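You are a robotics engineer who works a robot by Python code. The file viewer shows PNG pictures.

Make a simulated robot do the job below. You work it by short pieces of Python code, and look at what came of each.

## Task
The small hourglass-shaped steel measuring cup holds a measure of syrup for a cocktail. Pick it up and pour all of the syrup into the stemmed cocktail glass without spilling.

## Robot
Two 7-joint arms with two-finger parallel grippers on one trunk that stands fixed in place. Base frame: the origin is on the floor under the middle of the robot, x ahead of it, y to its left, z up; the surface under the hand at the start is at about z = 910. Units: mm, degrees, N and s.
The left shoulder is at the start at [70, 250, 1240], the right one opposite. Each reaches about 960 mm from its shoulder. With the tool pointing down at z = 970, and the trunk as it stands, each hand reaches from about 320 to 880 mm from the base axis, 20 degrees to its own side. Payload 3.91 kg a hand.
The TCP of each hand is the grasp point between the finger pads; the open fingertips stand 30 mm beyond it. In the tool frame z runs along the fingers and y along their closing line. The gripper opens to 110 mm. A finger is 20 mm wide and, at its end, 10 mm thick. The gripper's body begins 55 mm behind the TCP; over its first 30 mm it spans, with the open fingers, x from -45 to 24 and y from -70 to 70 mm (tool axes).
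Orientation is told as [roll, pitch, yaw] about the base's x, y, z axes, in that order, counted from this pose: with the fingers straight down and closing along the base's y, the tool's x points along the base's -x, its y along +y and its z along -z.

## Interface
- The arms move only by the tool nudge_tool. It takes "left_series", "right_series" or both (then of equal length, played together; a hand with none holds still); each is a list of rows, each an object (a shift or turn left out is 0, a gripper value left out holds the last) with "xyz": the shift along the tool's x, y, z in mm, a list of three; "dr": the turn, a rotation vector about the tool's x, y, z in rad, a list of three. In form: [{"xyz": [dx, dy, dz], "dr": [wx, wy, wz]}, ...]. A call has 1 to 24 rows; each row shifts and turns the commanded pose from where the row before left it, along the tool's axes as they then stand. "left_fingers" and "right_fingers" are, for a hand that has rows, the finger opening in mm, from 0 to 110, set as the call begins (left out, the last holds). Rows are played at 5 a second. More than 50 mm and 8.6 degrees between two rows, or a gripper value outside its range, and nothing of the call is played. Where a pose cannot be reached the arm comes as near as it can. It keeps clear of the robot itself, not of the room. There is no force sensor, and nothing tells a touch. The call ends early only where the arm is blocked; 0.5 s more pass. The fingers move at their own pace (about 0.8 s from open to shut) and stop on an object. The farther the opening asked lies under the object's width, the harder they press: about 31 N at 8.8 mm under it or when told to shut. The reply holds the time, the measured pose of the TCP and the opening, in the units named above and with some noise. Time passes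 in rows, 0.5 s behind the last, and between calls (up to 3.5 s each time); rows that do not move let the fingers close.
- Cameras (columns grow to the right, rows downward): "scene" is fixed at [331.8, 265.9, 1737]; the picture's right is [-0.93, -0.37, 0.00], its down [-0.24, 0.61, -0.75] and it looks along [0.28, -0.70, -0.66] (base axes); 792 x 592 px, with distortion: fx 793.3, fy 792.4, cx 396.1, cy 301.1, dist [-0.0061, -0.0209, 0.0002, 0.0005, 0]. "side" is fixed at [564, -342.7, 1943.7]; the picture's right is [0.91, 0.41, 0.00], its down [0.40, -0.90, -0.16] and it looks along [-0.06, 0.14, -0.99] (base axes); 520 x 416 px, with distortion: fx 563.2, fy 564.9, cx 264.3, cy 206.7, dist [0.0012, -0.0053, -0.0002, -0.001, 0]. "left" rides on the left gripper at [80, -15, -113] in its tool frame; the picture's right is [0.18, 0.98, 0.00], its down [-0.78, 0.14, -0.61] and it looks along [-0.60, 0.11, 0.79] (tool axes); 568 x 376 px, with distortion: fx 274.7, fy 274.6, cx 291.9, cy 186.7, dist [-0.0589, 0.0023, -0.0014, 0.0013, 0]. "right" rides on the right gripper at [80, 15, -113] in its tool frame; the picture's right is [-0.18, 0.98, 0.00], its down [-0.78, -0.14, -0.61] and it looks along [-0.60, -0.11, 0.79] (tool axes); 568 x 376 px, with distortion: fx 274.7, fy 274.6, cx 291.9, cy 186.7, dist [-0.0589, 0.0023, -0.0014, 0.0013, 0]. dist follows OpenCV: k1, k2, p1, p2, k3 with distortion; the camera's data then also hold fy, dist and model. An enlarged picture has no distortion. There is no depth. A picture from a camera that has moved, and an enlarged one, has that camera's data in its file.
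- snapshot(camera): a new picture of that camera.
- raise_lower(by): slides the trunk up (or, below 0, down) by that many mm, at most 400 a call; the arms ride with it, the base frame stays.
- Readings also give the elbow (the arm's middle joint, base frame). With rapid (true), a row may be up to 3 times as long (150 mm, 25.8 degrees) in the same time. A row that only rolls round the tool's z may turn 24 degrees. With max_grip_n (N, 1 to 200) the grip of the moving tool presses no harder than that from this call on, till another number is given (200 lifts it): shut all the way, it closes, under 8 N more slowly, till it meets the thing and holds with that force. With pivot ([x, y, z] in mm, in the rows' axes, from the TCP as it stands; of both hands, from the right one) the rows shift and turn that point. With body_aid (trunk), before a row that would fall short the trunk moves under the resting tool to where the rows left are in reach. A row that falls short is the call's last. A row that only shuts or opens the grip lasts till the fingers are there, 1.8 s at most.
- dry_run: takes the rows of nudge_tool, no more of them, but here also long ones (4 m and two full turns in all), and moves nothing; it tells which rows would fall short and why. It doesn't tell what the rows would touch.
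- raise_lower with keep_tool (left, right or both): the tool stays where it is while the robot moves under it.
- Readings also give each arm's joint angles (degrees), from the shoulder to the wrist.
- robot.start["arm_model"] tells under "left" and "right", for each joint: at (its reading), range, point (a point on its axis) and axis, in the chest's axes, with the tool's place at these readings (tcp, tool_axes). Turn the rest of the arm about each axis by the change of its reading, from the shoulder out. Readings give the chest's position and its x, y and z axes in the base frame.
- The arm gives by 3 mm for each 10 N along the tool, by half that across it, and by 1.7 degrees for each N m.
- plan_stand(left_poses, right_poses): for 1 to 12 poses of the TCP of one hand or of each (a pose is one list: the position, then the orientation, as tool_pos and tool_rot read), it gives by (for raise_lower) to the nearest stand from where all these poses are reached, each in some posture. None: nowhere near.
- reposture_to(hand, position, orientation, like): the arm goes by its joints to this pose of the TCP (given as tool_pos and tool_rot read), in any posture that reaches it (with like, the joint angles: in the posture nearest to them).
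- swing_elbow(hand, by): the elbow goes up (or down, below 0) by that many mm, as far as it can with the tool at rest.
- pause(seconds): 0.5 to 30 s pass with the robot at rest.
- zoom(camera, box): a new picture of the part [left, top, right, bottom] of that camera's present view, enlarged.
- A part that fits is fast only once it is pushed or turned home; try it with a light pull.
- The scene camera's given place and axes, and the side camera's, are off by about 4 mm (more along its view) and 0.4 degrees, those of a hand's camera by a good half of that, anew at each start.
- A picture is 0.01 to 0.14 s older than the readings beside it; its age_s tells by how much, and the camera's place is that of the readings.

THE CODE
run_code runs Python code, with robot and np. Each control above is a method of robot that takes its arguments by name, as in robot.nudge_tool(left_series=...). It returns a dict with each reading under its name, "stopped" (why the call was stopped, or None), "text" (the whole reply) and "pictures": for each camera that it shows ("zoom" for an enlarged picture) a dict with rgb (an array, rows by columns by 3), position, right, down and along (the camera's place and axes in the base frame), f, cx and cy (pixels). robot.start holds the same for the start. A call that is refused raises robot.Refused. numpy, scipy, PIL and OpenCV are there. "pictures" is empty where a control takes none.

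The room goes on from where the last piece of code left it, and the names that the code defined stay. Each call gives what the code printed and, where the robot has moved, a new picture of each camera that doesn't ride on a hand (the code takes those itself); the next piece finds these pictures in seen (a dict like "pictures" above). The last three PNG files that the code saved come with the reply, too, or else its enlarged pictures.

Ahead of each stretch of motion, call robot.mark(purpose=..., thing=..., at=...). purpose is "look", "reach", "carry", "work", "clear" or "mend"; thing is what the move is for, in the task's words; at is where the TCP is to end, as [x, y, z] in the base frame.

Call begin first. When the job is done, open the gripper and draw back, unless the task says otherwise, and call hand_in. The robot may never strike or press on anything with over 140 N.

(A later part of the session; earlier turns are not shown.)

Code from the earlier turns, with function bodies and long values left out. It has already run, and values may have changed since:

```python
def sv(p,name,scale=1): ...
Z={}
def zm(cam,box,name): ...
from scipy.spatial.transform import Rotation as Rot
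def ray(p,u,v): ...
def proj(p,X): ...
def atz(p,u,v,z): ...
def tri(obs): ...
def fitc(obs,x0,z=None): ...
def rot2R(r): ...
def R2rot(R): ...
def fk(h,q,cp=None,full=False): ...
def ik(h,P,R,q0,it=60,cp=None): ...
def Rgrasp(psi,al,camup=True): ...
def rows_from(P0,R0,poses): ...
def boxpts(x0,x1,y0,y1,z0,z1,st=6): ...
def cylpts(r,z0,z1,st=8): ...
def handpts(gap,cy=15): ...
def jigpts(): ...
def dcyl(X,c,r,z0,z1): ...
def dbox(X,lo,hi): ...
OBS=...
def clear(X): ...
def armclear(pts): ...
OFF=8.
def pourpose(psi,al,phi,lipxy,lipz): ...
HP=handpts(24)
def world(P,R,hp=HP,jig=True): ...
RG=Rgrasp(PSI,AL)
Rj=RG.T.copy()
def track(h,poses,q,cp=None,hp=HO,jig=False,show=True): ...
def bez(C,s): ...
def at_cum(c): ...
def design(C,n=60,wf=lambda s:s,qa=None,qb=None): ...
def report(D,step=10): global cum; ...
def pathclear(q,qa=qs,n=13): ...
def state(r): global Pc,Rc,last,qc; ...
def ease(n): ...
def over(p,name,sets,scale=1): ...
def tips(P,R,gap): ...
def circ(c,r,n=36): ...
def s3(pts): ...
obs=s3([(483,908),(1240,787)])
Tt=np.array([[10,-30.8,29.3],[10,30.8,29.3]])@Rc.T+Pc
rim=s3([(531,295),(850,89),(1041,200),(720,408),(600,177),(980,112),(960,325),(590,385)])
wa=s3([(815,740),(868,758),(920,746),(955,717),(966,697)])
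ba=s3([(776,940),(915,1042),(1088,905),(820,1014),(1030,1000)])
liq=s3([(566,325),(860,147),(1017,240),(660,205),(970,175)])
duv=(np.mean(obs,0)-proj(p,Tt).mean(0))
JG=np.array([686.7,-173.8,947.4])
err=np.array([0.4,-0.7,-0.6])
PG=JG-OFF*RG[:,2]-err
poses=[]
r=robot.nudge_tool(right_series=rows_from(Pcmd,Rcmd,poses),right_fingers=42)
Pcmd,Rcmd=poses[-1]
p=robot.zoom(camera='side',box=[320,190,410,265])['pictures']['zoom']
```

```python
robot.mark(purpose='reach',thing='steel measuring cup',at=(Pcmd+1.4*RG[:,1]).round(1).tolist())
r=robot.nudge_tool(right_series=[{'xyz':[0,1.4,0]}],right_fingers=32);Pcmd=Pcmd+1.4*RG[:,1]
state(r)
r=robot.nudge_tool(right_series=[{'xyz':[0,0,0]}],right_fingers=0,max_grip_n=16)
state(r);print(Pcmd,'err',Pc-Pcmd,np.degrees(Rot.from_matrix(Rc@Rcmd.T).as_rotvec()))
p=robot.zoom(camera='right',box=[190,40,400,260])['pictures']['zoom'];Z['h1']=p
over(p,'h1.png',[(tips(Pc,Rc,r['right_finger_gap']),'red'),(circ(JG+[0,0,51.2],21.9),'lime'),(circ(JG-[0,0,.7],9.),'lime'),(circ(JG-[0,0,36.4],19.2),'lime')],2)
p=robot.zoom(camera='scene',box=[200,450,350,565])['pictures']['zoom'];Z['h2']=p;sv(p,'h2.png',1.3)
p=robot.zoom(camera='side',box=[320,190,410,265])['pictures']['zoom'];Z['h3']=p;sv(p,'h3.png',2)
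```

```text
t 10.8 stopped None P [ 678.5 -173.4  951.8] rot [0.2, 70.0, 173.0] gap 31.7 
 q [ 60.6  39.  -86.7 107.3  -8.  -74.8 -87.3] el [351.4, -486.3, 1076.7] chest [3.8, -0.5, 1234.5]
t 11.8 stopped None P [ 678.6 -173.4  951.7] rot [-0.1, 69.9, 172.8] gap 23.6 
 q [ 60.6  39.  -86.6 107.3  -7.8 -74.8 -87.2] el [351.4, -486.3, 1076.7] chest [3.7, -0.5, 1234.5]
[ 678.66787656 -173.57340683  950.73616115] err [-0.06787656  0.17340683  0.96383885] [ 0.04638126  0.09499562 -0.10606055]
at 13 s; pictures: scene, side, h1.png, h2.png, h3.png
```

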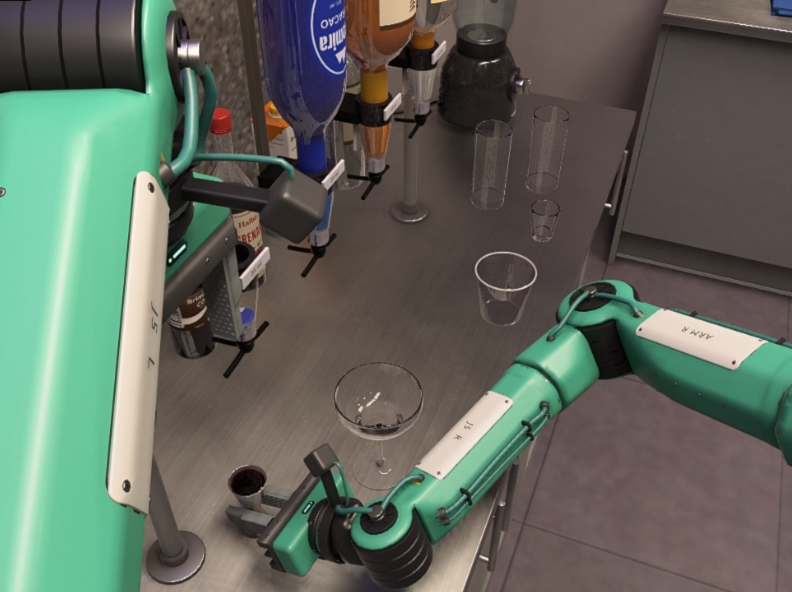

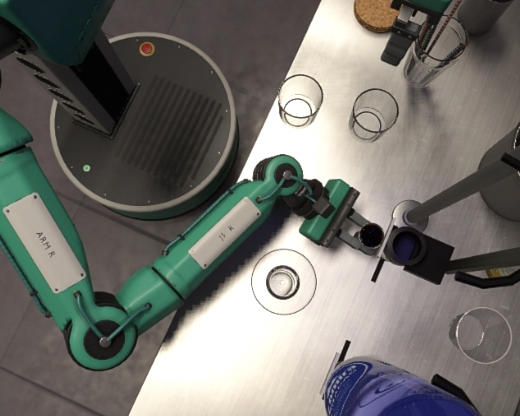

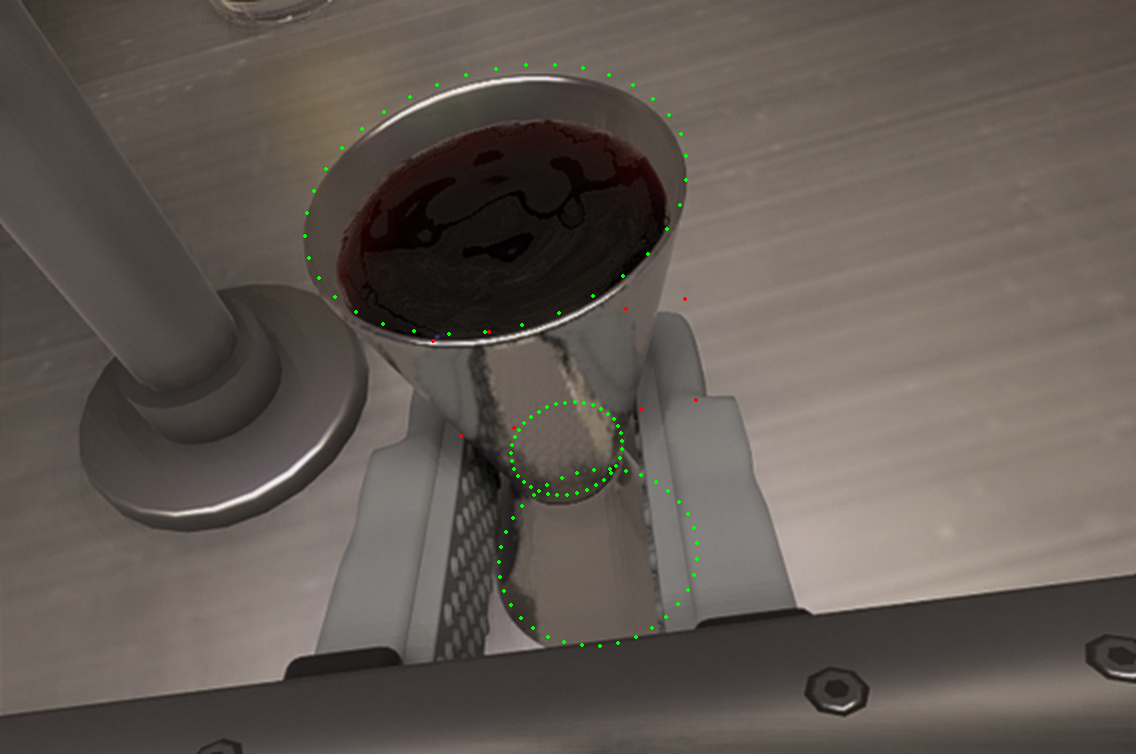

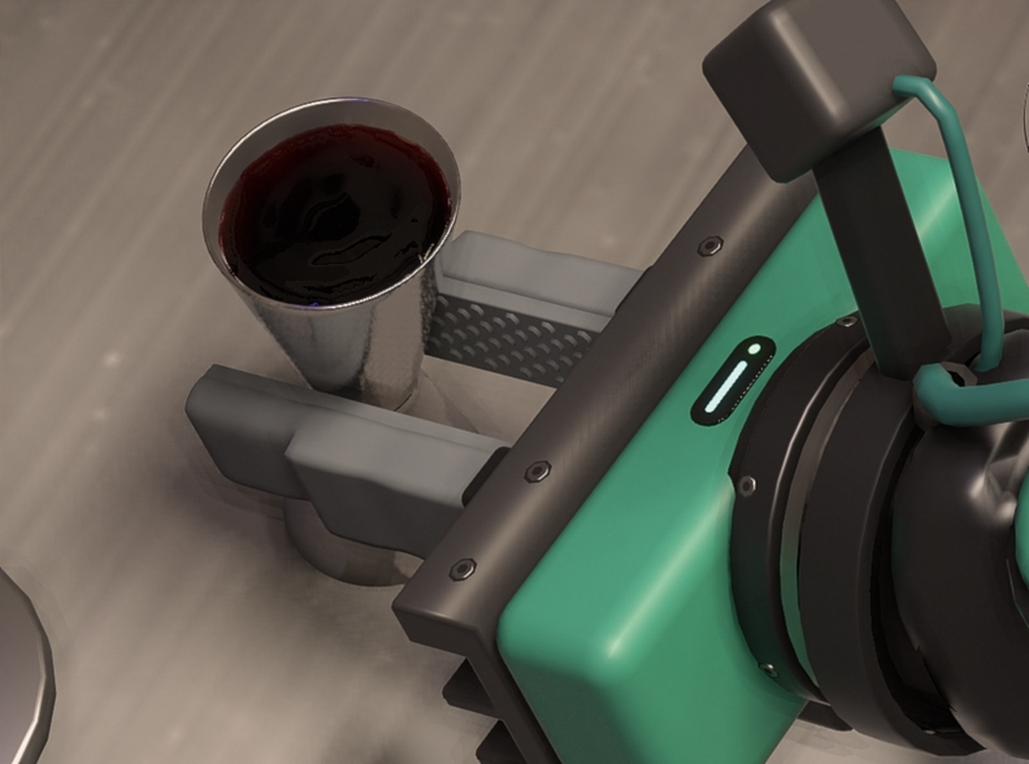

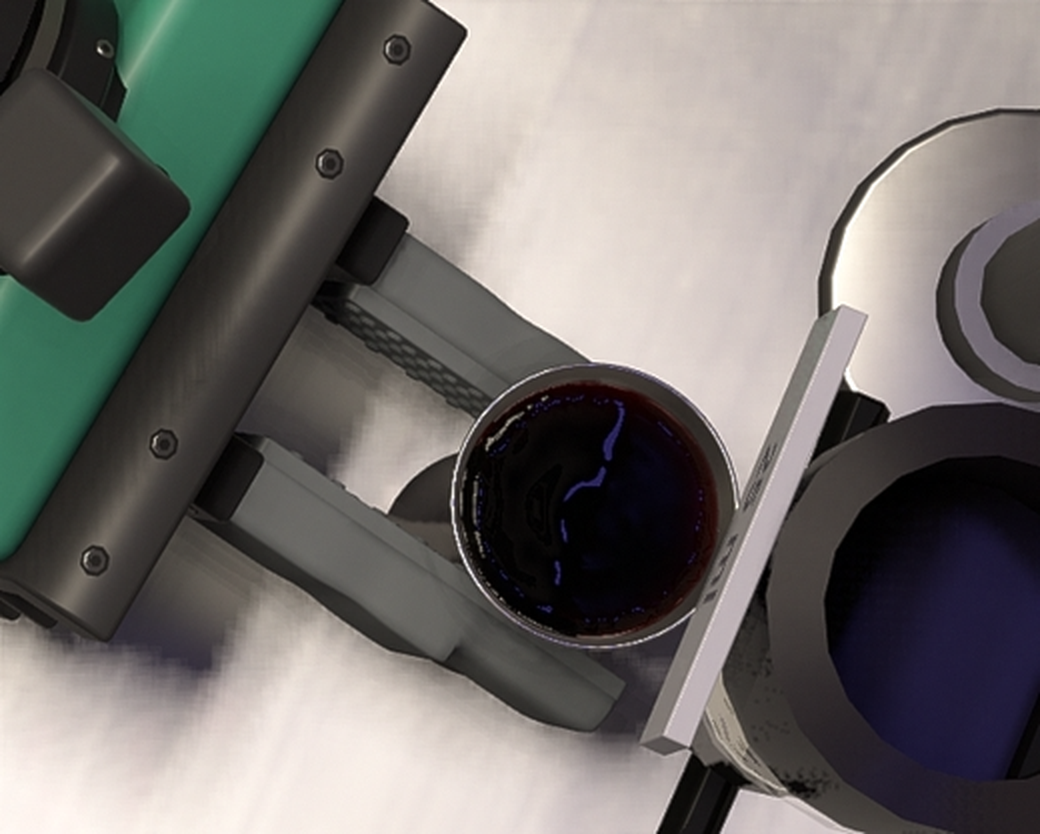

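```python
PGc=Pcmd.copy();PGm=Pc.copy()
GL=np.array([581.7,-306.5,1048.5])
W0=RG.T@(np.array([686.7,-174.2,946.7])-Pc);W0[1]=0;print('waist in tool',W0)
def jigpts():
    o=[]
    for h in np.r_[np.arange(-35.7,52,3.),52]:
        r=9+(h*12.9/52 if h>0 else -h*10.2/35.7)
        o+=[[r*np.cos(a),r*np.sin(a),h] for a in np.linspace(0,2*np.pi,48,endpoint=False)]
    for r in (4,8,12,16): o+=[[r*np.cos(a),r*np.sin(a),-35.7] for a in np.linspace(0,2*np.pi,36,endpoint=False)]
    return np.array(o)
JT=jigpts()@Rj.T+W0
g=11.8
HP={'fing':np.vstack([boxpts(-10,10,s*g,s*(g+11),5,30,3) for s in(1,-1)]+[boxpts(-10,10,s*g,s*(g+17),-55,6,3) for s in(1,-1)]),
    'body':np.vstack([boxpts(-45,24,-66,66,-110,-55),cylpts(52,-240,-110)]),'cam':HP['cam'],'jig':JT}
def world2(P,R):return {k:v@R.T+P for k,v in HP.items()}
OBS['coupe']=lambda X:np.minimum(dcyl(X,GL,51.5,1000,1049),dcyl(X,GL,36,910,1000))
def lip_of(R):
    u=R@Rj[:,2];dn=np.array([0,0,-1.])+u*u[2]
    dn=dn/np.linalg.norm(dn) if np.linalg.norm(dn)>1e-2 else R[:,1]
    return R@W0+52*u+21.9*dn,u
def Rphi(phi):return RG@Rot.from_rotvec([0,0,np.radians(phi)]).as_matrix()
# volume left against tilt
hh,xx,yy=np.meshgrid(np.arange(.25,52,.5),np.arange(-22,22,.5),np.arange(-22,22,.5),indexing='ij')
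ins=np.hypot(xx,yy)<8.2+hh*12.9/52
V0=(ins&(hh<47.5)).sum()*.125/1000;print('V0',V0)
for phi in (0,8,15,20,25,30,40,50,60,70,80,90,100,110,125):
    R=Rphi(phi);lp,u=lip_of(R);th=np.arccos(np.clip(u[2],-1,1))
    V=(ins&((hh-52)*np.cos(th)-(xx-21.1)*np.sin(th)<0)).sum()*.125/1000
    for lz in np.arange(1052,1170,1.):
        P=np.r_[GL[:2]+[0,4],lz]-lp
        d={k:OBS['coupe'](v).min() for k,v in world2(P,R).items()}
        if min(d.values())>7:break
    print(phi,'tilt',round(np.degrees(th)),'V',round(V,1),'lipz',lz,P.round(1),{k:int(v) for k,v in d.items()})
```

```text
waist in tool [-1.91540439  0.          9.35649168]
V0 31.368875
0 tilt 0 V 37.3 lipz 1144.0 [ 576.3 -279.8 1097. ] {'fing': 28, 'body': 34, 'cam': 121, 'jig': 7}
8 tilt 8 V 33.6 lipz 1143.0 [ 577.7 -273.6 1099.3] {'fing': 27, 'body': 33, 'cam': 119, 'jig': 7}
15 tilt 14 V 30.5 lipz 1141.0 [ 579.2 -268.6 1100.8] {'fing': 26, 'body': 31, 'cam': 118, 'jig': 7}
20 tilt 19 V 28.5 lipz 1139.0 [ 580.3 -265.3 1101.7] {'fing': 26, 'body': 30, 'cam': 116, 'jig': 7}
25 tilt 23 V 26.4 lipz 1136.0 [ 581.5 -262.3 1101.9] {'fing': 25, 'body': 30, 'cam': 114, 'jig': 7}
30 tilt 28 V 24.2 lipz 1133.0 [ 582.7 -259.6 1102.2] {'fing': 24, 'body': 29, 'cam': 112, 'jig': 7}
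40 tilt 37 V 19.9 lipz 1116.0 [ 585.3 -255.2 1092.7] {'fing': 12, 'body': 25, 'cam': 97, 'jig': 7}
50 tilt 47 V 15.3 lipz 1104.0 [ 587.8 -252.1 1088.7] {'fing': 7, 'body': 22, 'cam': 83, 'jig': 14}
60 tilt 56 V 10.1 lipz 1094.0 [ 590.4 -250.5 1087.2] {'fing': 7, 'body': 19, 'cam': 73, 'jig': 19}
70 tilt 65 V 4.4 lipz 1084.0 [ 592.7 -250.4 1085.9] {'fing': 7, 'body': 16, 'cam': 64, 'jig': 22}
80 tilt 74 V 0.3 lipz 1076.0 [ 594.7 -251.8 1086.5] {'fing': 7, 'body': 16, 'cam': 58, 'jig': 24}
90 tilt 83 V 0.0 lipz 1069.0 [ 596.4 -254.6 1087.9] {'fing': 7, 'body': 18, 'cam': 53, 'jig': 20}
100 tilt 92 V 0.0 lipz 1063.0 [ 597.6 -258.6 1089.7] {'fing': 7, 'body': 20, 'cam': 51, 'jig': 14}
110 tilt 101 V 0.0 lipz 1056.0 [ 598.2 -263.7 1089.7] {'fing': 7, 'body': 20, 'cam': 50, 'jig': 7}
125 tilt 113 V 0.0 lipz 1056.0 [ 597.9 -272.9 1098.6] {'fing': 16, 'body': 27, 'cam': 52, 'jig': 7}
at 13 s; pictures: none, as the robot has not moved
```

```python
PE=np.array([577.8,-272.5,1104.])
Cc=[PGc,PGc+[0,2,75],[635,-160,1125],[590,-205,1112],PE]
ss=np.linspace(0,1,400);PP=np.array([bez(Cc,s) for s in ss]);al=np.r_[0,np.linalg.norm(np.diff(PP,axis=0),axis=1).cumsum()]
n=24;t=np.arange(1,n+1)/n;e=t-np.sin(2*np.pi*t)/(2*np.pi)*0.95
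poses=[(np.array([np.interp(a*al[-1],al,PP[:,k]) for k in range(3)]),RG) for a in e]
OB2={k:v for k,v in OBS.items() if k!='table'}
def clear2(P,R):
    return min((int(f(X).min()),o,k) for k,X in world2(P,R).items() for o,f in OB2.items())
q=qc;worst=[]
for P,R in poses:
    q,_=ik('right',P,R,q);worst.append((clear2(P,R),armclear(fk('right',q,full=True)[2])))
print(al[-1],worst)
V=np.diff(np.array([PGc]+[p for p,_ in poses]),axis=0)*5;print('vmax',np.linalg.norm(V,axis=1).max(),'dv',np.linalg.norm(np.diff(V,axis=0),axis=1).max())
rows=rows_from(Pcmd,Rcmd,poses)
ok=min(w[0][0] for w in worst)>=10 and min(w[1][1] for w in worst)>15
txt=robot.dry_run(right_series=rows)['text'];print(txt,ok)
if ok and 'every row' in txt:
    robot.mark(purpose='carry',thing='steel measuring cup',at=PE.tolist())
    r=robot.nudge_tool(right_series=rows)
    state(r);Pcmd,Rcmd=poses[-1];print(Pcmd,'err',Pc-Pcmd,np.degrees(Rot.from_matrix(Rc@Rcmd.T).as_rotvec()))
    def jigcirc(P,R):return np.vstack([circ([0,0,52],21.9),circ([0,0,0],9),circ([0,0,-35.7],19.2)])@Rj.T@R.T+R@W0+P
    p=robot.zoom(camera='right',box=[140,20,480,260])['pictures']['zoom'];Z['c1']=p
    over(p,'c1.png',[(jigcirc(Pc,Rc),'lime'),(circ(GL,51.3,60),'red')],2)
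    p=robot.zoom(camera='scene',box=[300,320,500,480])['pictures']['zoom'];Z['c2']=p;over(p,'c2.png',[(jigcirc(Pc,Rc),'lime'),(circ(GL,51.3,60),'red')],1.3)
    p=robot.zoom(camera='side',box=[225,220,345,320])['pictures']['zoom'];Z['c3']=p;over(p,'c3.png',[(jigcirc(Pc,Rc),'lime'),(circ(GL,51.3,60),'red')],2)
```

```text
261.08047354247026 [((26, 'coupe', 'body'), ('coupe', 28)), ((26, 'coupe', 'body'), ('coupe', 28)), ((26, 'coupe', 'body'), ('coupe', 28)), ((26, 'coupe', 'body'), ('coupe', 28)), ((26, 'coupe', 'body'), ('coupe', 28)), ((26, 'coupe', 'body'), ('coupe', 29)), ((27, 'coupe', 'body'), ('coupe', 31)), ((27, 'coupe', 'body'), ('coupe', 35)), ((26, 'coupe', 'body'), ('coupe', 42)), ((25, 'coupe', 'body'), ('coupe', 52)), ((23, 'coupe', 'body'), ('coupe', 65)), ((21, 'coupe', 'body'), ('coupe', 79)), ((19, 'disp', 'jig'), ('coupe', 94)), ((25, 'disp', 'jig'), ('coupe', 107)), ((35, 'coupe', 'jig'), ('coupe', 118)), ((23, 'coupe', 'jig'), ('coupe', 125)), ((18, 'coupe', 'jig'), ('coupe', 129)), ((17, 'coupe', 'jig'), ('coupe', 130)), ((16, 'coupe', 'jig'), ('coupe', 130)), ((15, 'coupe', 'jig'), ('coupe', 129)), ((14, 'coupe', 'jig'), ('coupe', 129)), ((14, 'coupe', 'jig'), ('coupe', 128)), ((14, 'coupe', 'jig'), ('coupe', 128)), ((14, 'coupe', 'jig'), ('coupe', 128))]
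vmax 105.3456979476077 dv 30.458460122932195
every row is in reach True
t 22.7 stopped None P [ 578.9 -273.7 1105.3] rot [-0.2, 69.9, 172.7] gap 23.5 
 q [ 68.5  62.2 -78.1 135.    8.6 -80.  -95.7] el [259.3, -595.4, 1163.9] chest [4.2, -0.7, 1233.4]
[ 577.8 -272.5 1104. ] err [ 1.1 -1.2  1.3] [ 0.08048152  0.09068776 -0.11212111]
at 25 s; pictures: scene, side, c1.png, c2.png, c3.png
```

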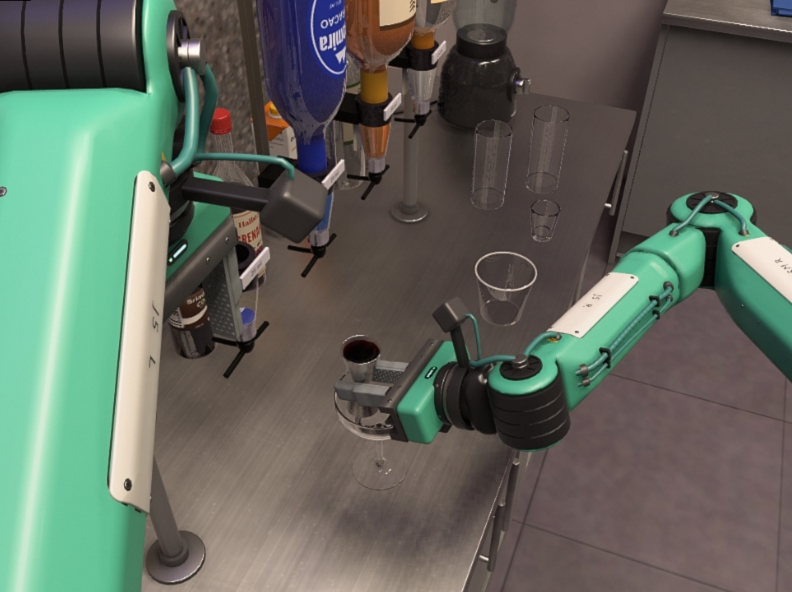

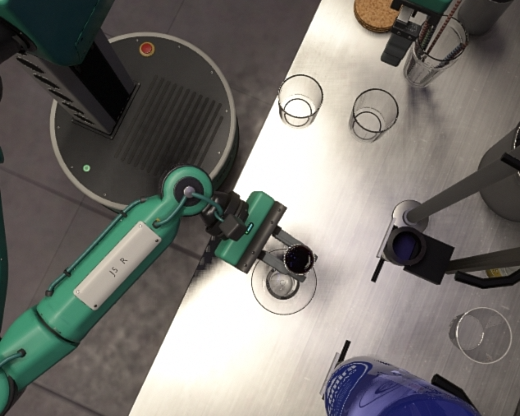

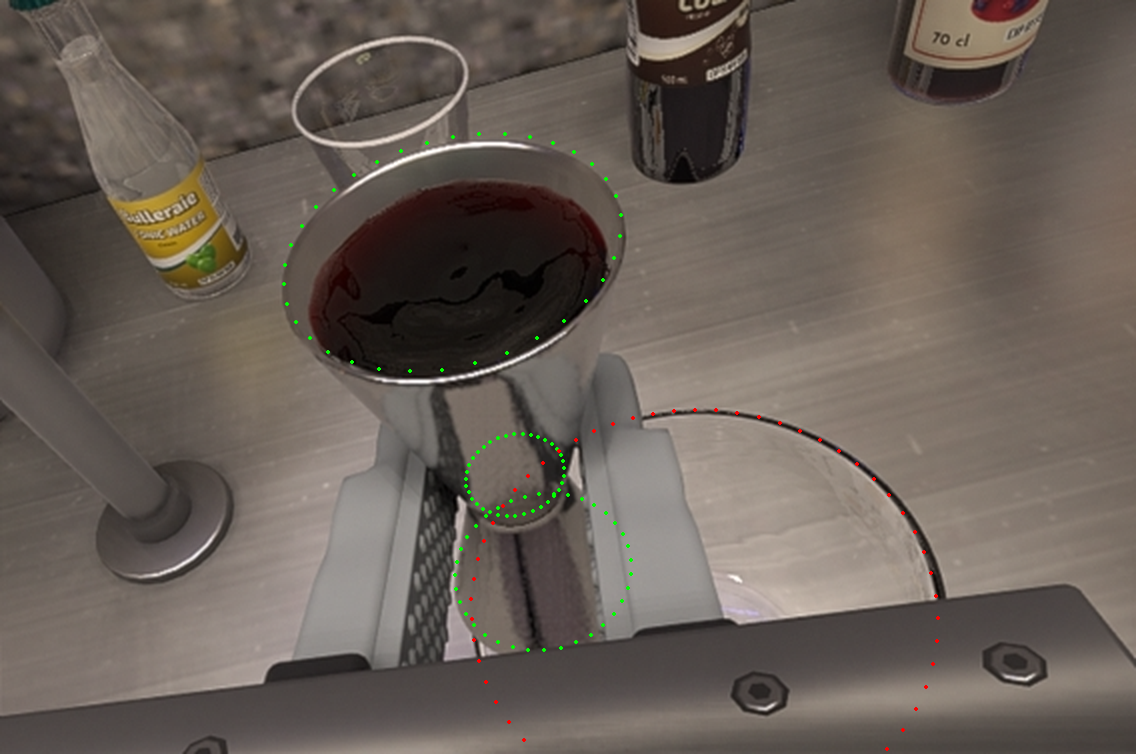

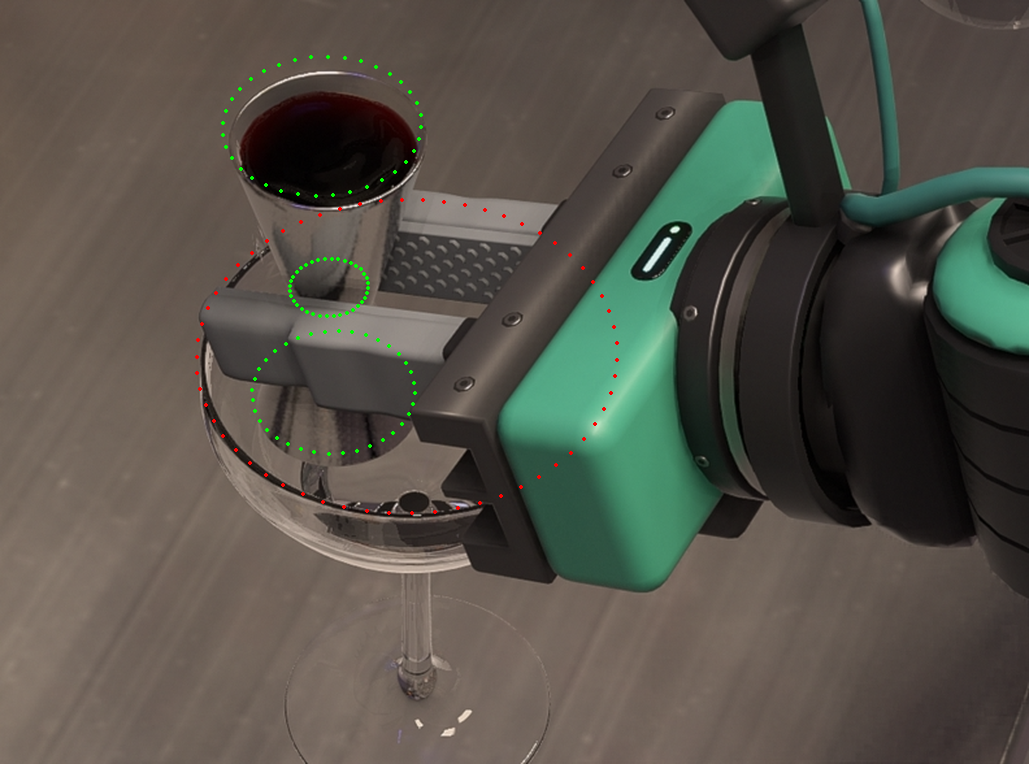

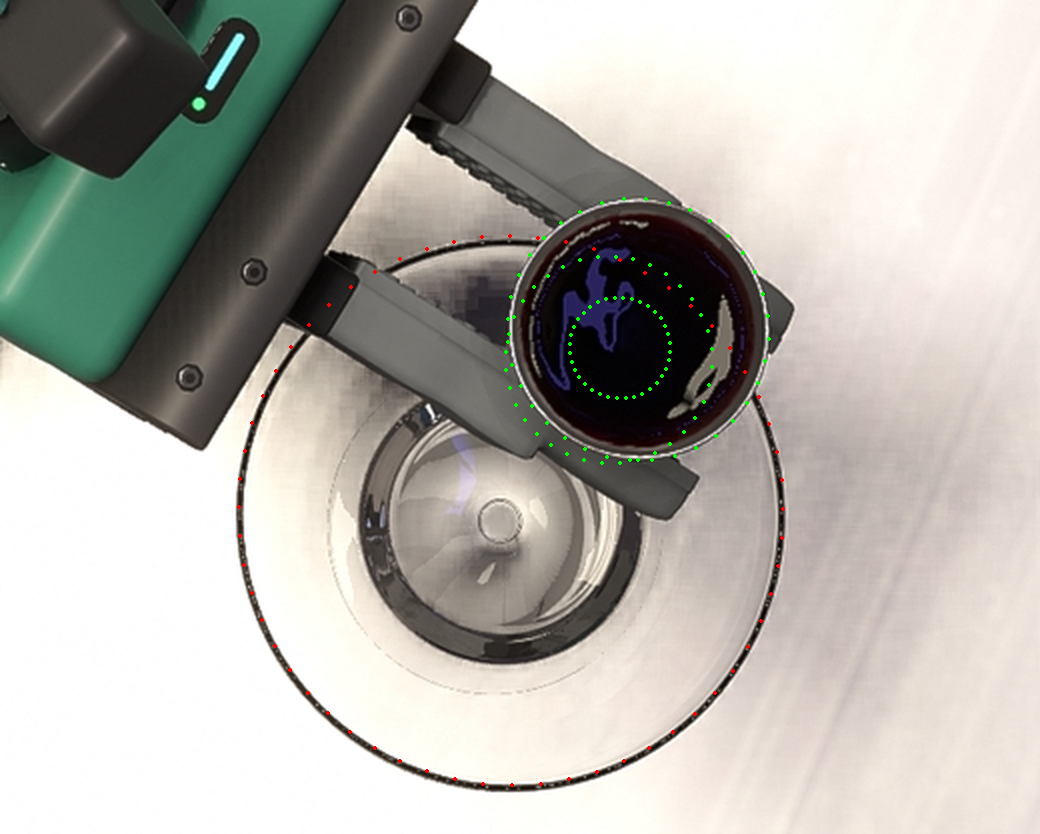

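```python
from scipy.interpolate import PchipInterpolator
phis=[2.5,7.5,13.5,19.5,25.5,31,36,41,46,51,56,61,66,71,76.5,82.5,89,96,103,110,116.5,122,126,128]
zf=PchipInterpolator([0,28,48,65,95,128],[1104,1104.5,1096,1092.5,1094,1105])
poses=[]
for phi in phis:
    R=Rphi(phi);lp,u=lip_of(R)
    P=np.r_[GL[:2]+[-0.5,5.5]-lp[:2],float(zf(phi))]
    w=min(1,phi/12);P[:2]=PE[:2]*(1-w)+P[:2]*w
    poses.append((P,R))
cl=[]
for phi,(P,R) in zip(phis,poses):
    c=clear2(P,R);cl.append(c[0]);print(phi,P.round(1),'lip',(P+lip_of(R)[0]-GL).round(),c)
rows=rows_from(Pcmd,Rcmd,poses)
txt=robot.dry_run(right_series=rows)['text'];print(txt)
if min(cl)>=9 and 'every row' in txt:
    robot.mark(purpose='work',thing='pour the syrup into the stemmed cocktail glass',at=poses[-1][0].round(1).tolist())
    r=robot.nudge_tool(right_series=rows)
    state(r);Pcmd,Rcmd=poses[-1];print(Pcmd,'err',Pc-Pcmd,np.degrees(Rot.from_matrix(Rc@Rcmd.T).as_rotvec()))
    p=robot.zoom(camera='right',box=[140,20,480,260])['pictures']['zoom'];Z['e1']=p;sv(p,'e1.png',2)
    p=robot.zoom(camera='scene',box=[280,330,500,500])['pictures']['zoom'];Z['e2']=p;sv(p,'e2.png',1.3)
    p=robot.zoom(camera='side',box=[225,220,345,320])['pictures']['zoom'];Z['e3']=p;sv(p,'e3.png',2)
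```

```text
2.5 [ 577.5 -273.3 1104.1] lip [  1.   8. 102.] (13, 'coupe', 'jig')
7.5 [ 577.4 -272.5 1104.3] lip [ -0.   5. 100.] (12, 'coupe', 'jig')
13.5 [ 578.4 -268.1 1104.4] lip [-0.  6. 97.] (11, 'coupe', 'jig')
19.5 [ 579.7 -264.1 1104.5] lip [-0.  6. 94.] (10, 'coupe', 'jig')
25.5 [ 581.1 -260.5 1104.5] lip [-0.  6. 90.] (10, 'coupe', 'jig')
31 [ 582.5 -257.6 1104.1] lip [-0.  6. 86.] (9, 'coupe', 'jig')
36 [ 583.7 -255.3 1102. ] lip [-0.  6. 80.] (9, 'coupe', 'jig')
41 [ 585.  -253.3 1099.2] lip [-0.  6. 73.] (11, 'coupe', 'jig')
46 [ 586.3 -251.7 1096.7] lip [-0.  6. 67.] (15, 'coupe', 'fing')
51 [ 587.6 -250.4 1095.2] lip [-0.  6. 61.] (13, 'coupe', 'fing')
56 [ 588.9 -249.5 1093.8] lip [-0.  6. 56.] (12, 'coupe', 'fing')
61 [ 590.1 -248.9 1092.8] lip [-0.  6. 50.] (13, 'coupe', 'fing')
66 [ 591.3 -248.8 1092.5] lip [-0.  6. 46.] (13, 'coupe', 'fing')
71 [ 592.4 -249.  1092.6] lip [-0.  6. 41.] (13, 'coupe', 'fing')
76.5 [ 593.6 -249.6 1092.8] lip [-0.  6. 37.] (14, 'coupe', 'fing')
82.5 [ 594.7 -250.9 1093.1] lip [-0.  6. 32.] (13, 'coupe', 'fing')
89 [ 595.8 -252.7 1093.5] lip [-0.  6. 27.] (13, 'coupe', 'fing')
96 [ 596.7 -255.3 1094.1] lip [-0.  6. 22.] (12, 'coupe', 'fing')
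103 [ 597.3 -258.5 1095.3] lip [-0.  6. 18.] (13, 'coupe', 'fing')
110 [ 597.7 -262.2 1097.3] lip [-0.  6. 15.] (14, 'coupe', 'fing')
116.5 [ 597.7 -266.  1099.8] lip [-0.  6. 13.] (12, 'coupe', 'jig')
122 [ 597.6 -269.5 1102.2] lip [-0.  6. 13.] (12, 'coupe', 'jig')
126 [ 597.3 -272.1 1104. ] lip [-0.  6. 12.] (11, 'coupe', 'jig')
128 [ 597.1 -273.4 1105. ] lip [-0.  6. 12.] (11, 'coupe', 'jig')
every row is in reach
t 33.7 stopped None P [ 597.5 -272.2 1105.6] rot [-65.2, -35.3, 67.9] gap 23.1 
 q [ 40.1  51.5 -43.4 131.9   5.5 -81.1  11.4] el [250.0, -553.2, 1042.4] chest [4.1, -0.5, 1233.7]
[ 597.12494869 -273.38934109 1105.        ] err [0.37505131 1.18934109 0.6       ] [-0.04133383  0.02420677 -0.13431825]
at 34 s; pictures: scene, side, e1.png, e2.png, e3.png
```

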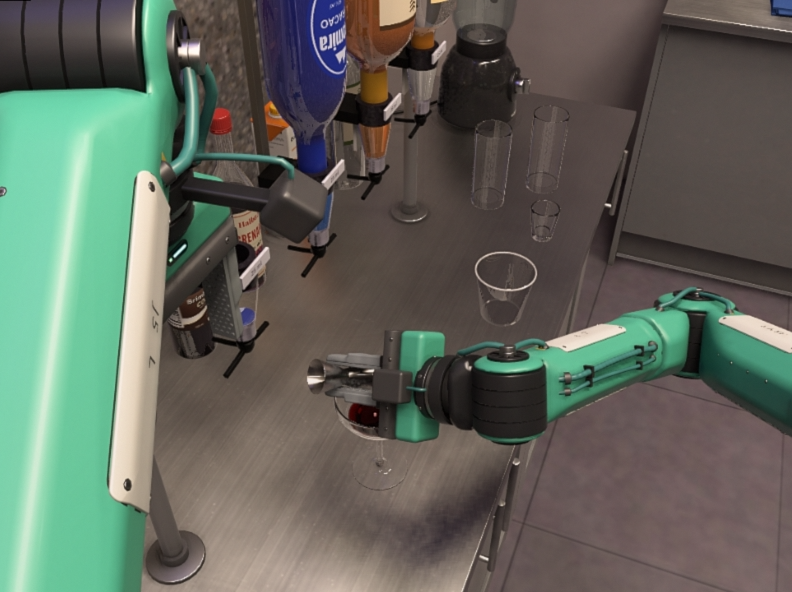

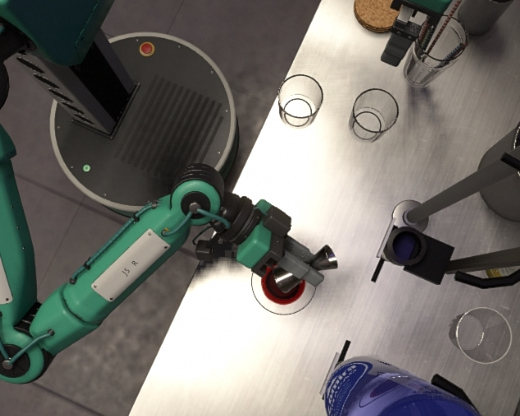

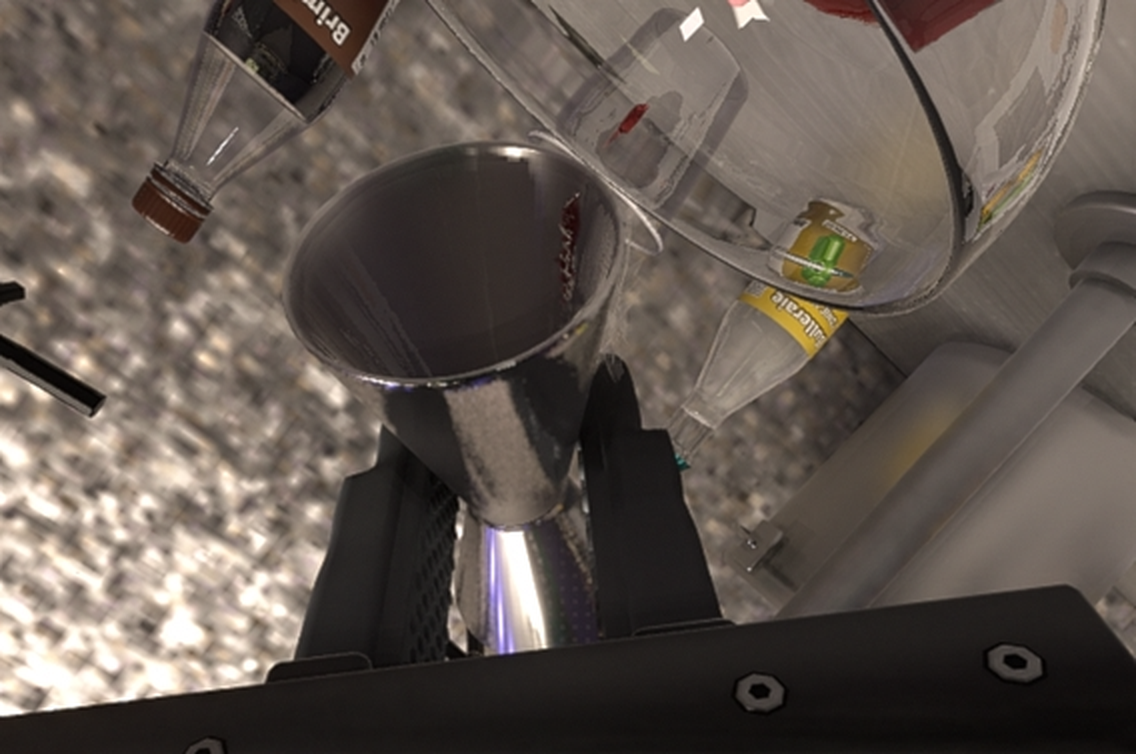

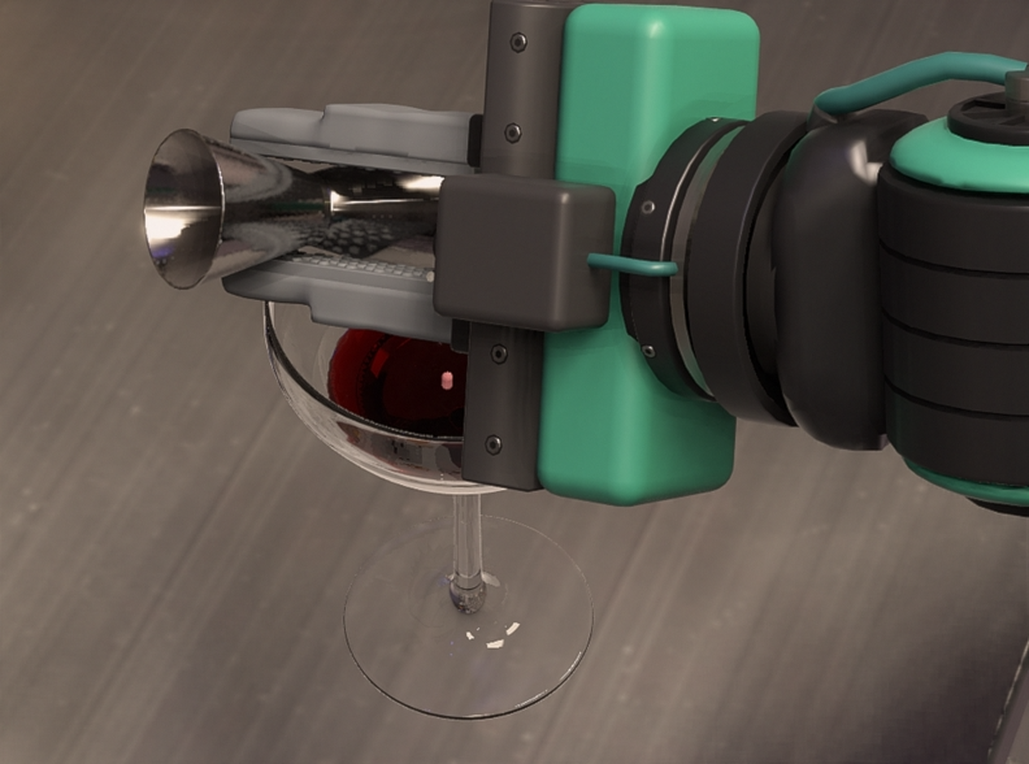

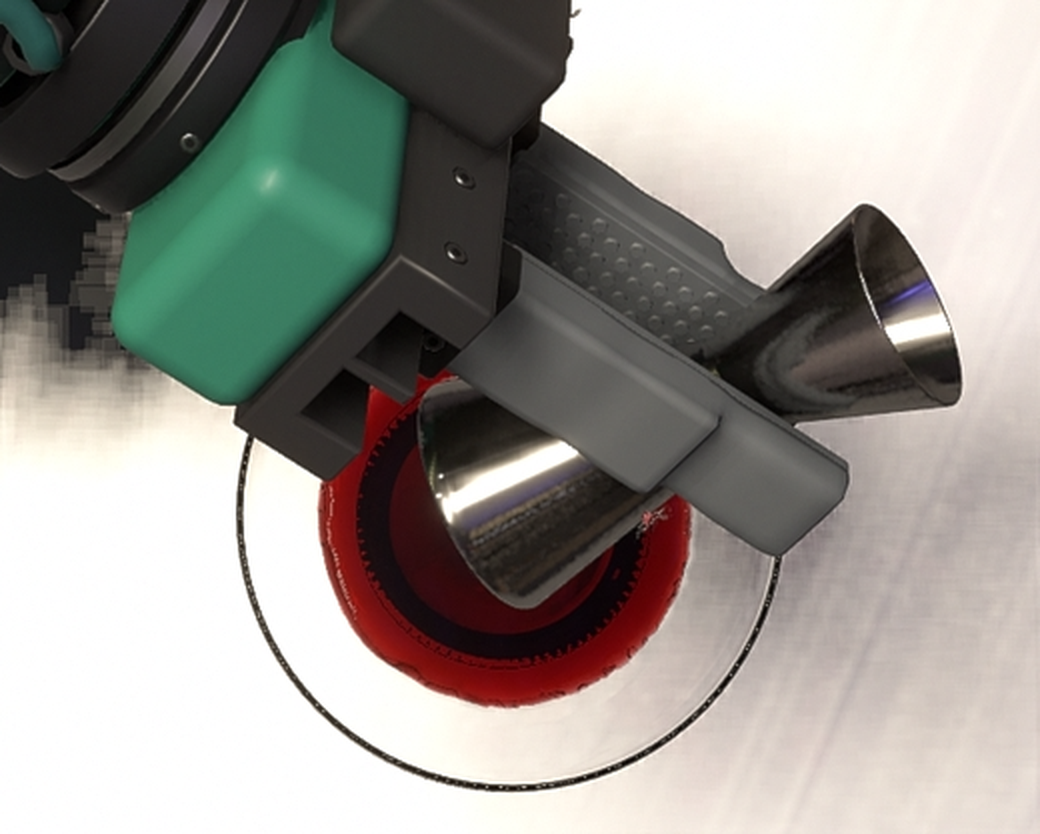

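```python
robot.mark(purpose='work',thing='let the last syrup drain into the glass',at=Pcmd.round(1).tolist())
r=robot.pause(seconds=2);state(r)
p=robot.zoom(camera='right',box=[210,20,380,160])['pictures']['zoom'];sv(p,'e1.png',2)
```

```text
t 36.3 stopped None P [ 597.5 -272.3 1105.5] rot [-65.3, -35.2, 67.9] gap 23.1 
 q [ 40.1  51.5 -43.4 131.9   5.5 -81.   11.4] el [248.3, -557.1, 1047.7] chest [4.1, -0.5, 1233.6]
at 36 s; pictures: scene, side, e1.png
```

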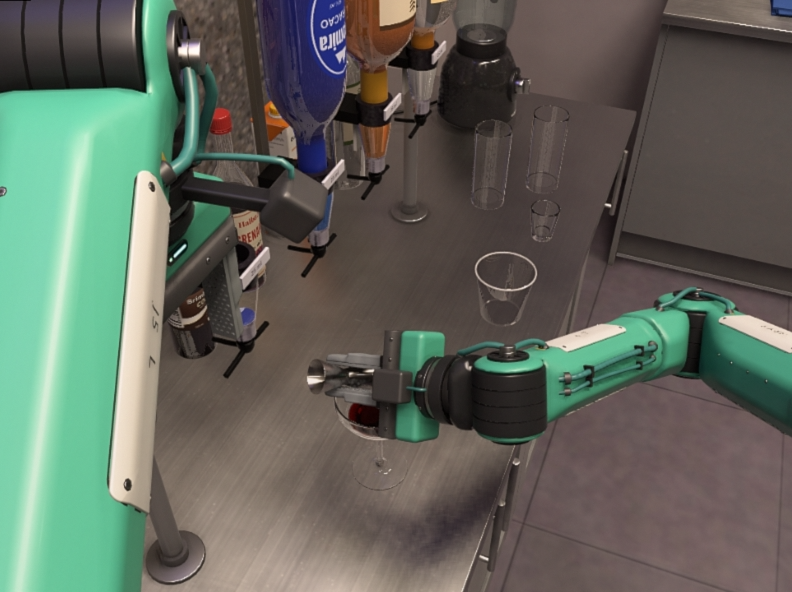

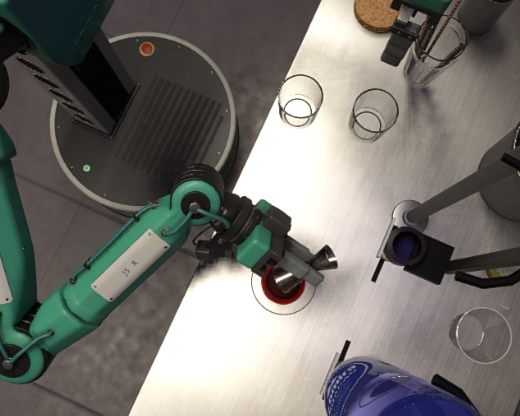

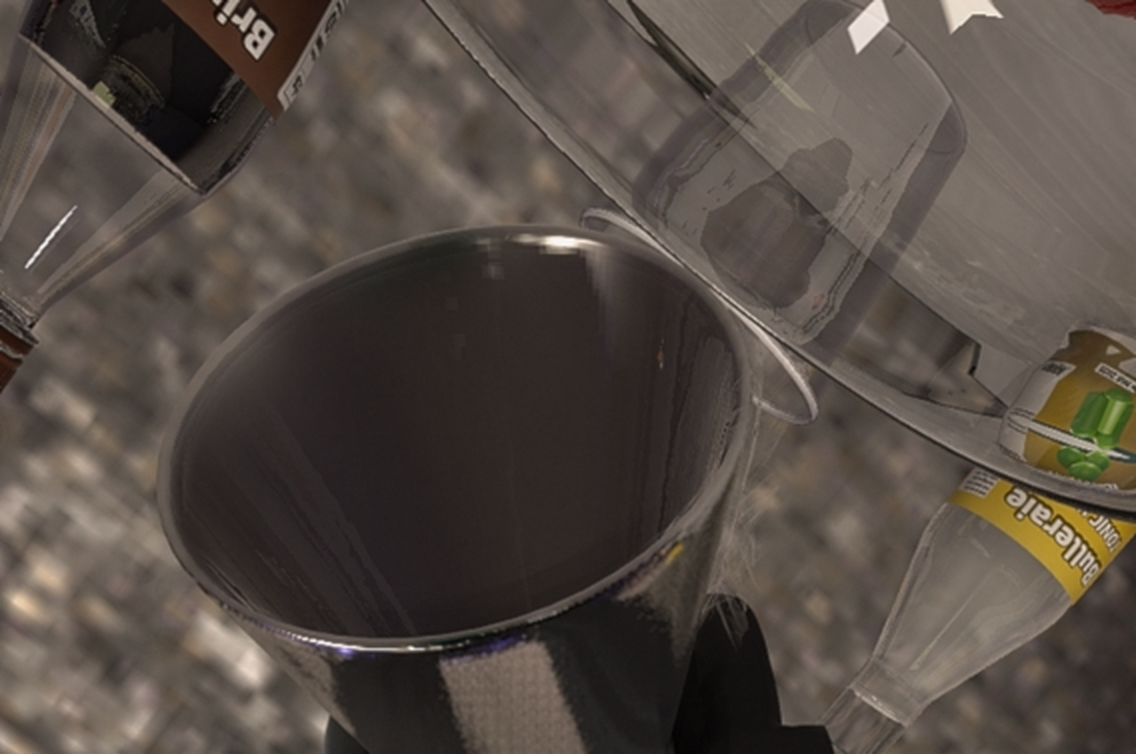

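```python
dph=np.array([3,6]+[8.2]*13+[6.4,4,2]);print(dph.sum());ph=128-np.cumsum(dph)*128/dph.sum()
ph=np.r_[ph,np.zeros(24-len(ph))]
P0=Pcmd.copy();PB=np.array([662,-169,1020.])
Cr=[P0,P0+[0,45,22],[595,-175,1135],[640,-164,1085],PB]
PP=np.array([bez(Cr,s) for s in ss]);al=np.r_[0,np.linalg.norm(np.diff(PP,axis=0),axis=1).cumsum()]
v=np.array([1.5,2.5,3,3.5,3.5,4,4,4.5,5,6,7.5,9,11,13,15,17,18,19,19,18,16,12,8,4]);e=v.cumsum()/v.sum()
poses=[(np.array([np.interp(a*al[-1],al,PP[:,k]) for k in range(3)]),Rphi(f)) for a,f in zip(e,ph)]
q=qc;cl=[]
for f,(P,R) in zip(ph,poses):
    q,_=ik('right',P,R,q);c=clear2(P,R);a=armclear(fk('right',q,full=True)[2]);cl.append(min(c[0],a[1]))
    print(round(f),P.round(),(P+lip_of(R)[0]-GL).round(),c,a)
rows=rows_from(Pcmd,Rcmd,poses)
txt=robot.dry_run(right_series=rows)['text'];print(txt)
if min(cl)>=10 and 'every row' in txt:
    robot.mark(purpose='carry',thing='steel measuring cup, back to its place',at=PGc.round(1).tolist())
    r=robot.nudge_tool(right_series=rows)
    state(r);Pcmd,Rcmd=poses[-1];print(Pcmd,'err',Pc-Pcmd,np.degrees(Rot.from_matrix(Rc@Rcmd.T).as_rotvec()))
    p=robot.zoom(camera='right',box=[190,40,400,260])['pictures']['zoom'];Z['f1']=p;over(p,'f1.png',[(jigcirc(Pc,Rc),'lime')],2)
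    p=robot.zoom(camera='scene',box=[200,340,460,560])['pictures']['zoom'];Z['f2']=p;sv(p,'f2.png',1.4)
    p=robot.zoom(camera='side',box=[240,190,400,320])['pictures']['zoom'];Z['f3']=p;sv(p,'f3.png',2)
```

```text
128.0
125 [ 597. -272. 1106.] [-1.  5. 14.] (14, 'coupe', 'jig') ('coupe', 114)
119 [ 597. -270. 1107.] [-1.  3. 19.] (18, 'coupe', 'jig') ('coupe', 115)
111 [ 597. -268. 1108.] [-1.  0. 25.] (24, 'coupe', 'jig') ('coupe', 116)
103 [ 597. -265. 1109.] [-1. -1. 32.] (25, 'coupe', 'body') ('coupe', 117)
94 [ 597. -262. 1110.] [ 0. -2. 39.] (24, 'coupe', 'body') ('coupe', 118)
86 [ 597. -259. 1111.] [ 1. -1. 47.] (26, 'coupe', 'body') ('coupe', 120)
78 [ 597. -255. 1113.] [ 3. -0. 55.] (29, 'coupe', 'body') ('coupe', 121)
70 [ 597. -252. 1114.] [ 5.  3. 64.] (32, 'coupe', 'body') ('coupe', 122)
62 [ 597. -247. 1115.] [ 7.  7. 72.] (35, 'coupe', 'body') ('coupe', 124)
53 [ 598. -242. 1117.] [ 9. 13. 81.] (37, 'coupe', 'body') ('coupe', 125)
45 [ 598. -236. 1118.] [11. 22. 89.] (38, 'coupe', 'body') ('coupe', 126)
37 [ 599. -228. 1119.] [14. 32. 97.] (40, 'coupe', 'body') ('coupe', 127)
29 [ 601. -218. 1120.] [ 18.  46. 103.] (41, 'coupe', 'body') ('coupe', 126)
21 [ 604. -207. 1118.] [ 23.  62. 107.] (41, 'disp', 'jig') ('coupe', 124)
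12 [ 609. -196. 1114.] [ 30.  79. 107.] (35, 'disp', 'jig') ('coupe', 119)
6 [ 616. -185. 1106.] [ 38.  94. 102.] (27, 'disp', 'jig') ('coupe', 111)
2 [ 624. -178. 1095.] [ 47. 105.  93.] (20, 'disp', 'jig') ('coupe', 101)
0 [ 633. -172. 1081.] [ 56. 111.  80.] (25, 'disp', 'jig') ('coupe', 90)
0 [ 641. -170. 1067.] [ 65. 114.  65.] (28, 'coupe', 'body') ('coupe', 78)
0 [ 648. -168. 1053.] [ 72. 116.  51.] (28, 'coupe', 'body') ('coupe', 67)
0 [ 654. -168. 1040.] [ 78. 116.  38.] (28, 'coupe', 'body') ('coupe', 58)
0 [ 658. -168. 1030.] [ 82. 115.  29.] (28, 'coupe', 'body') ('coupe', 52)
0 [ 661. -169. 1023.] [ 85. 115.  22.] (28, 'coupe', 'body') ('coupe', 48)
0 [ 662. -169. 1020.] [ 86. 115.  18.] (28, 'coupe', 'body') ('coupe', 46)
every row is in reach
t 41.3 stopped None P [ 661.6 -169.  1018.7] rot [-0.2, 70.0, 172.8] gap 23.1 
 q [ 67.3  40.8 -86.8 114.9  -1.1 -80.6 -89.7] el [364.1, -494.2, 1116.6] chest [5.0, -0.6, 1234.8]
[ 662. -169. 1020.] err [-0.4  0.  -1.3] [ 0.06787947 -0.00845484 -0.01206145]
at 42 s; pictures: scene, side, f1.png, f2.png, f3.png
```

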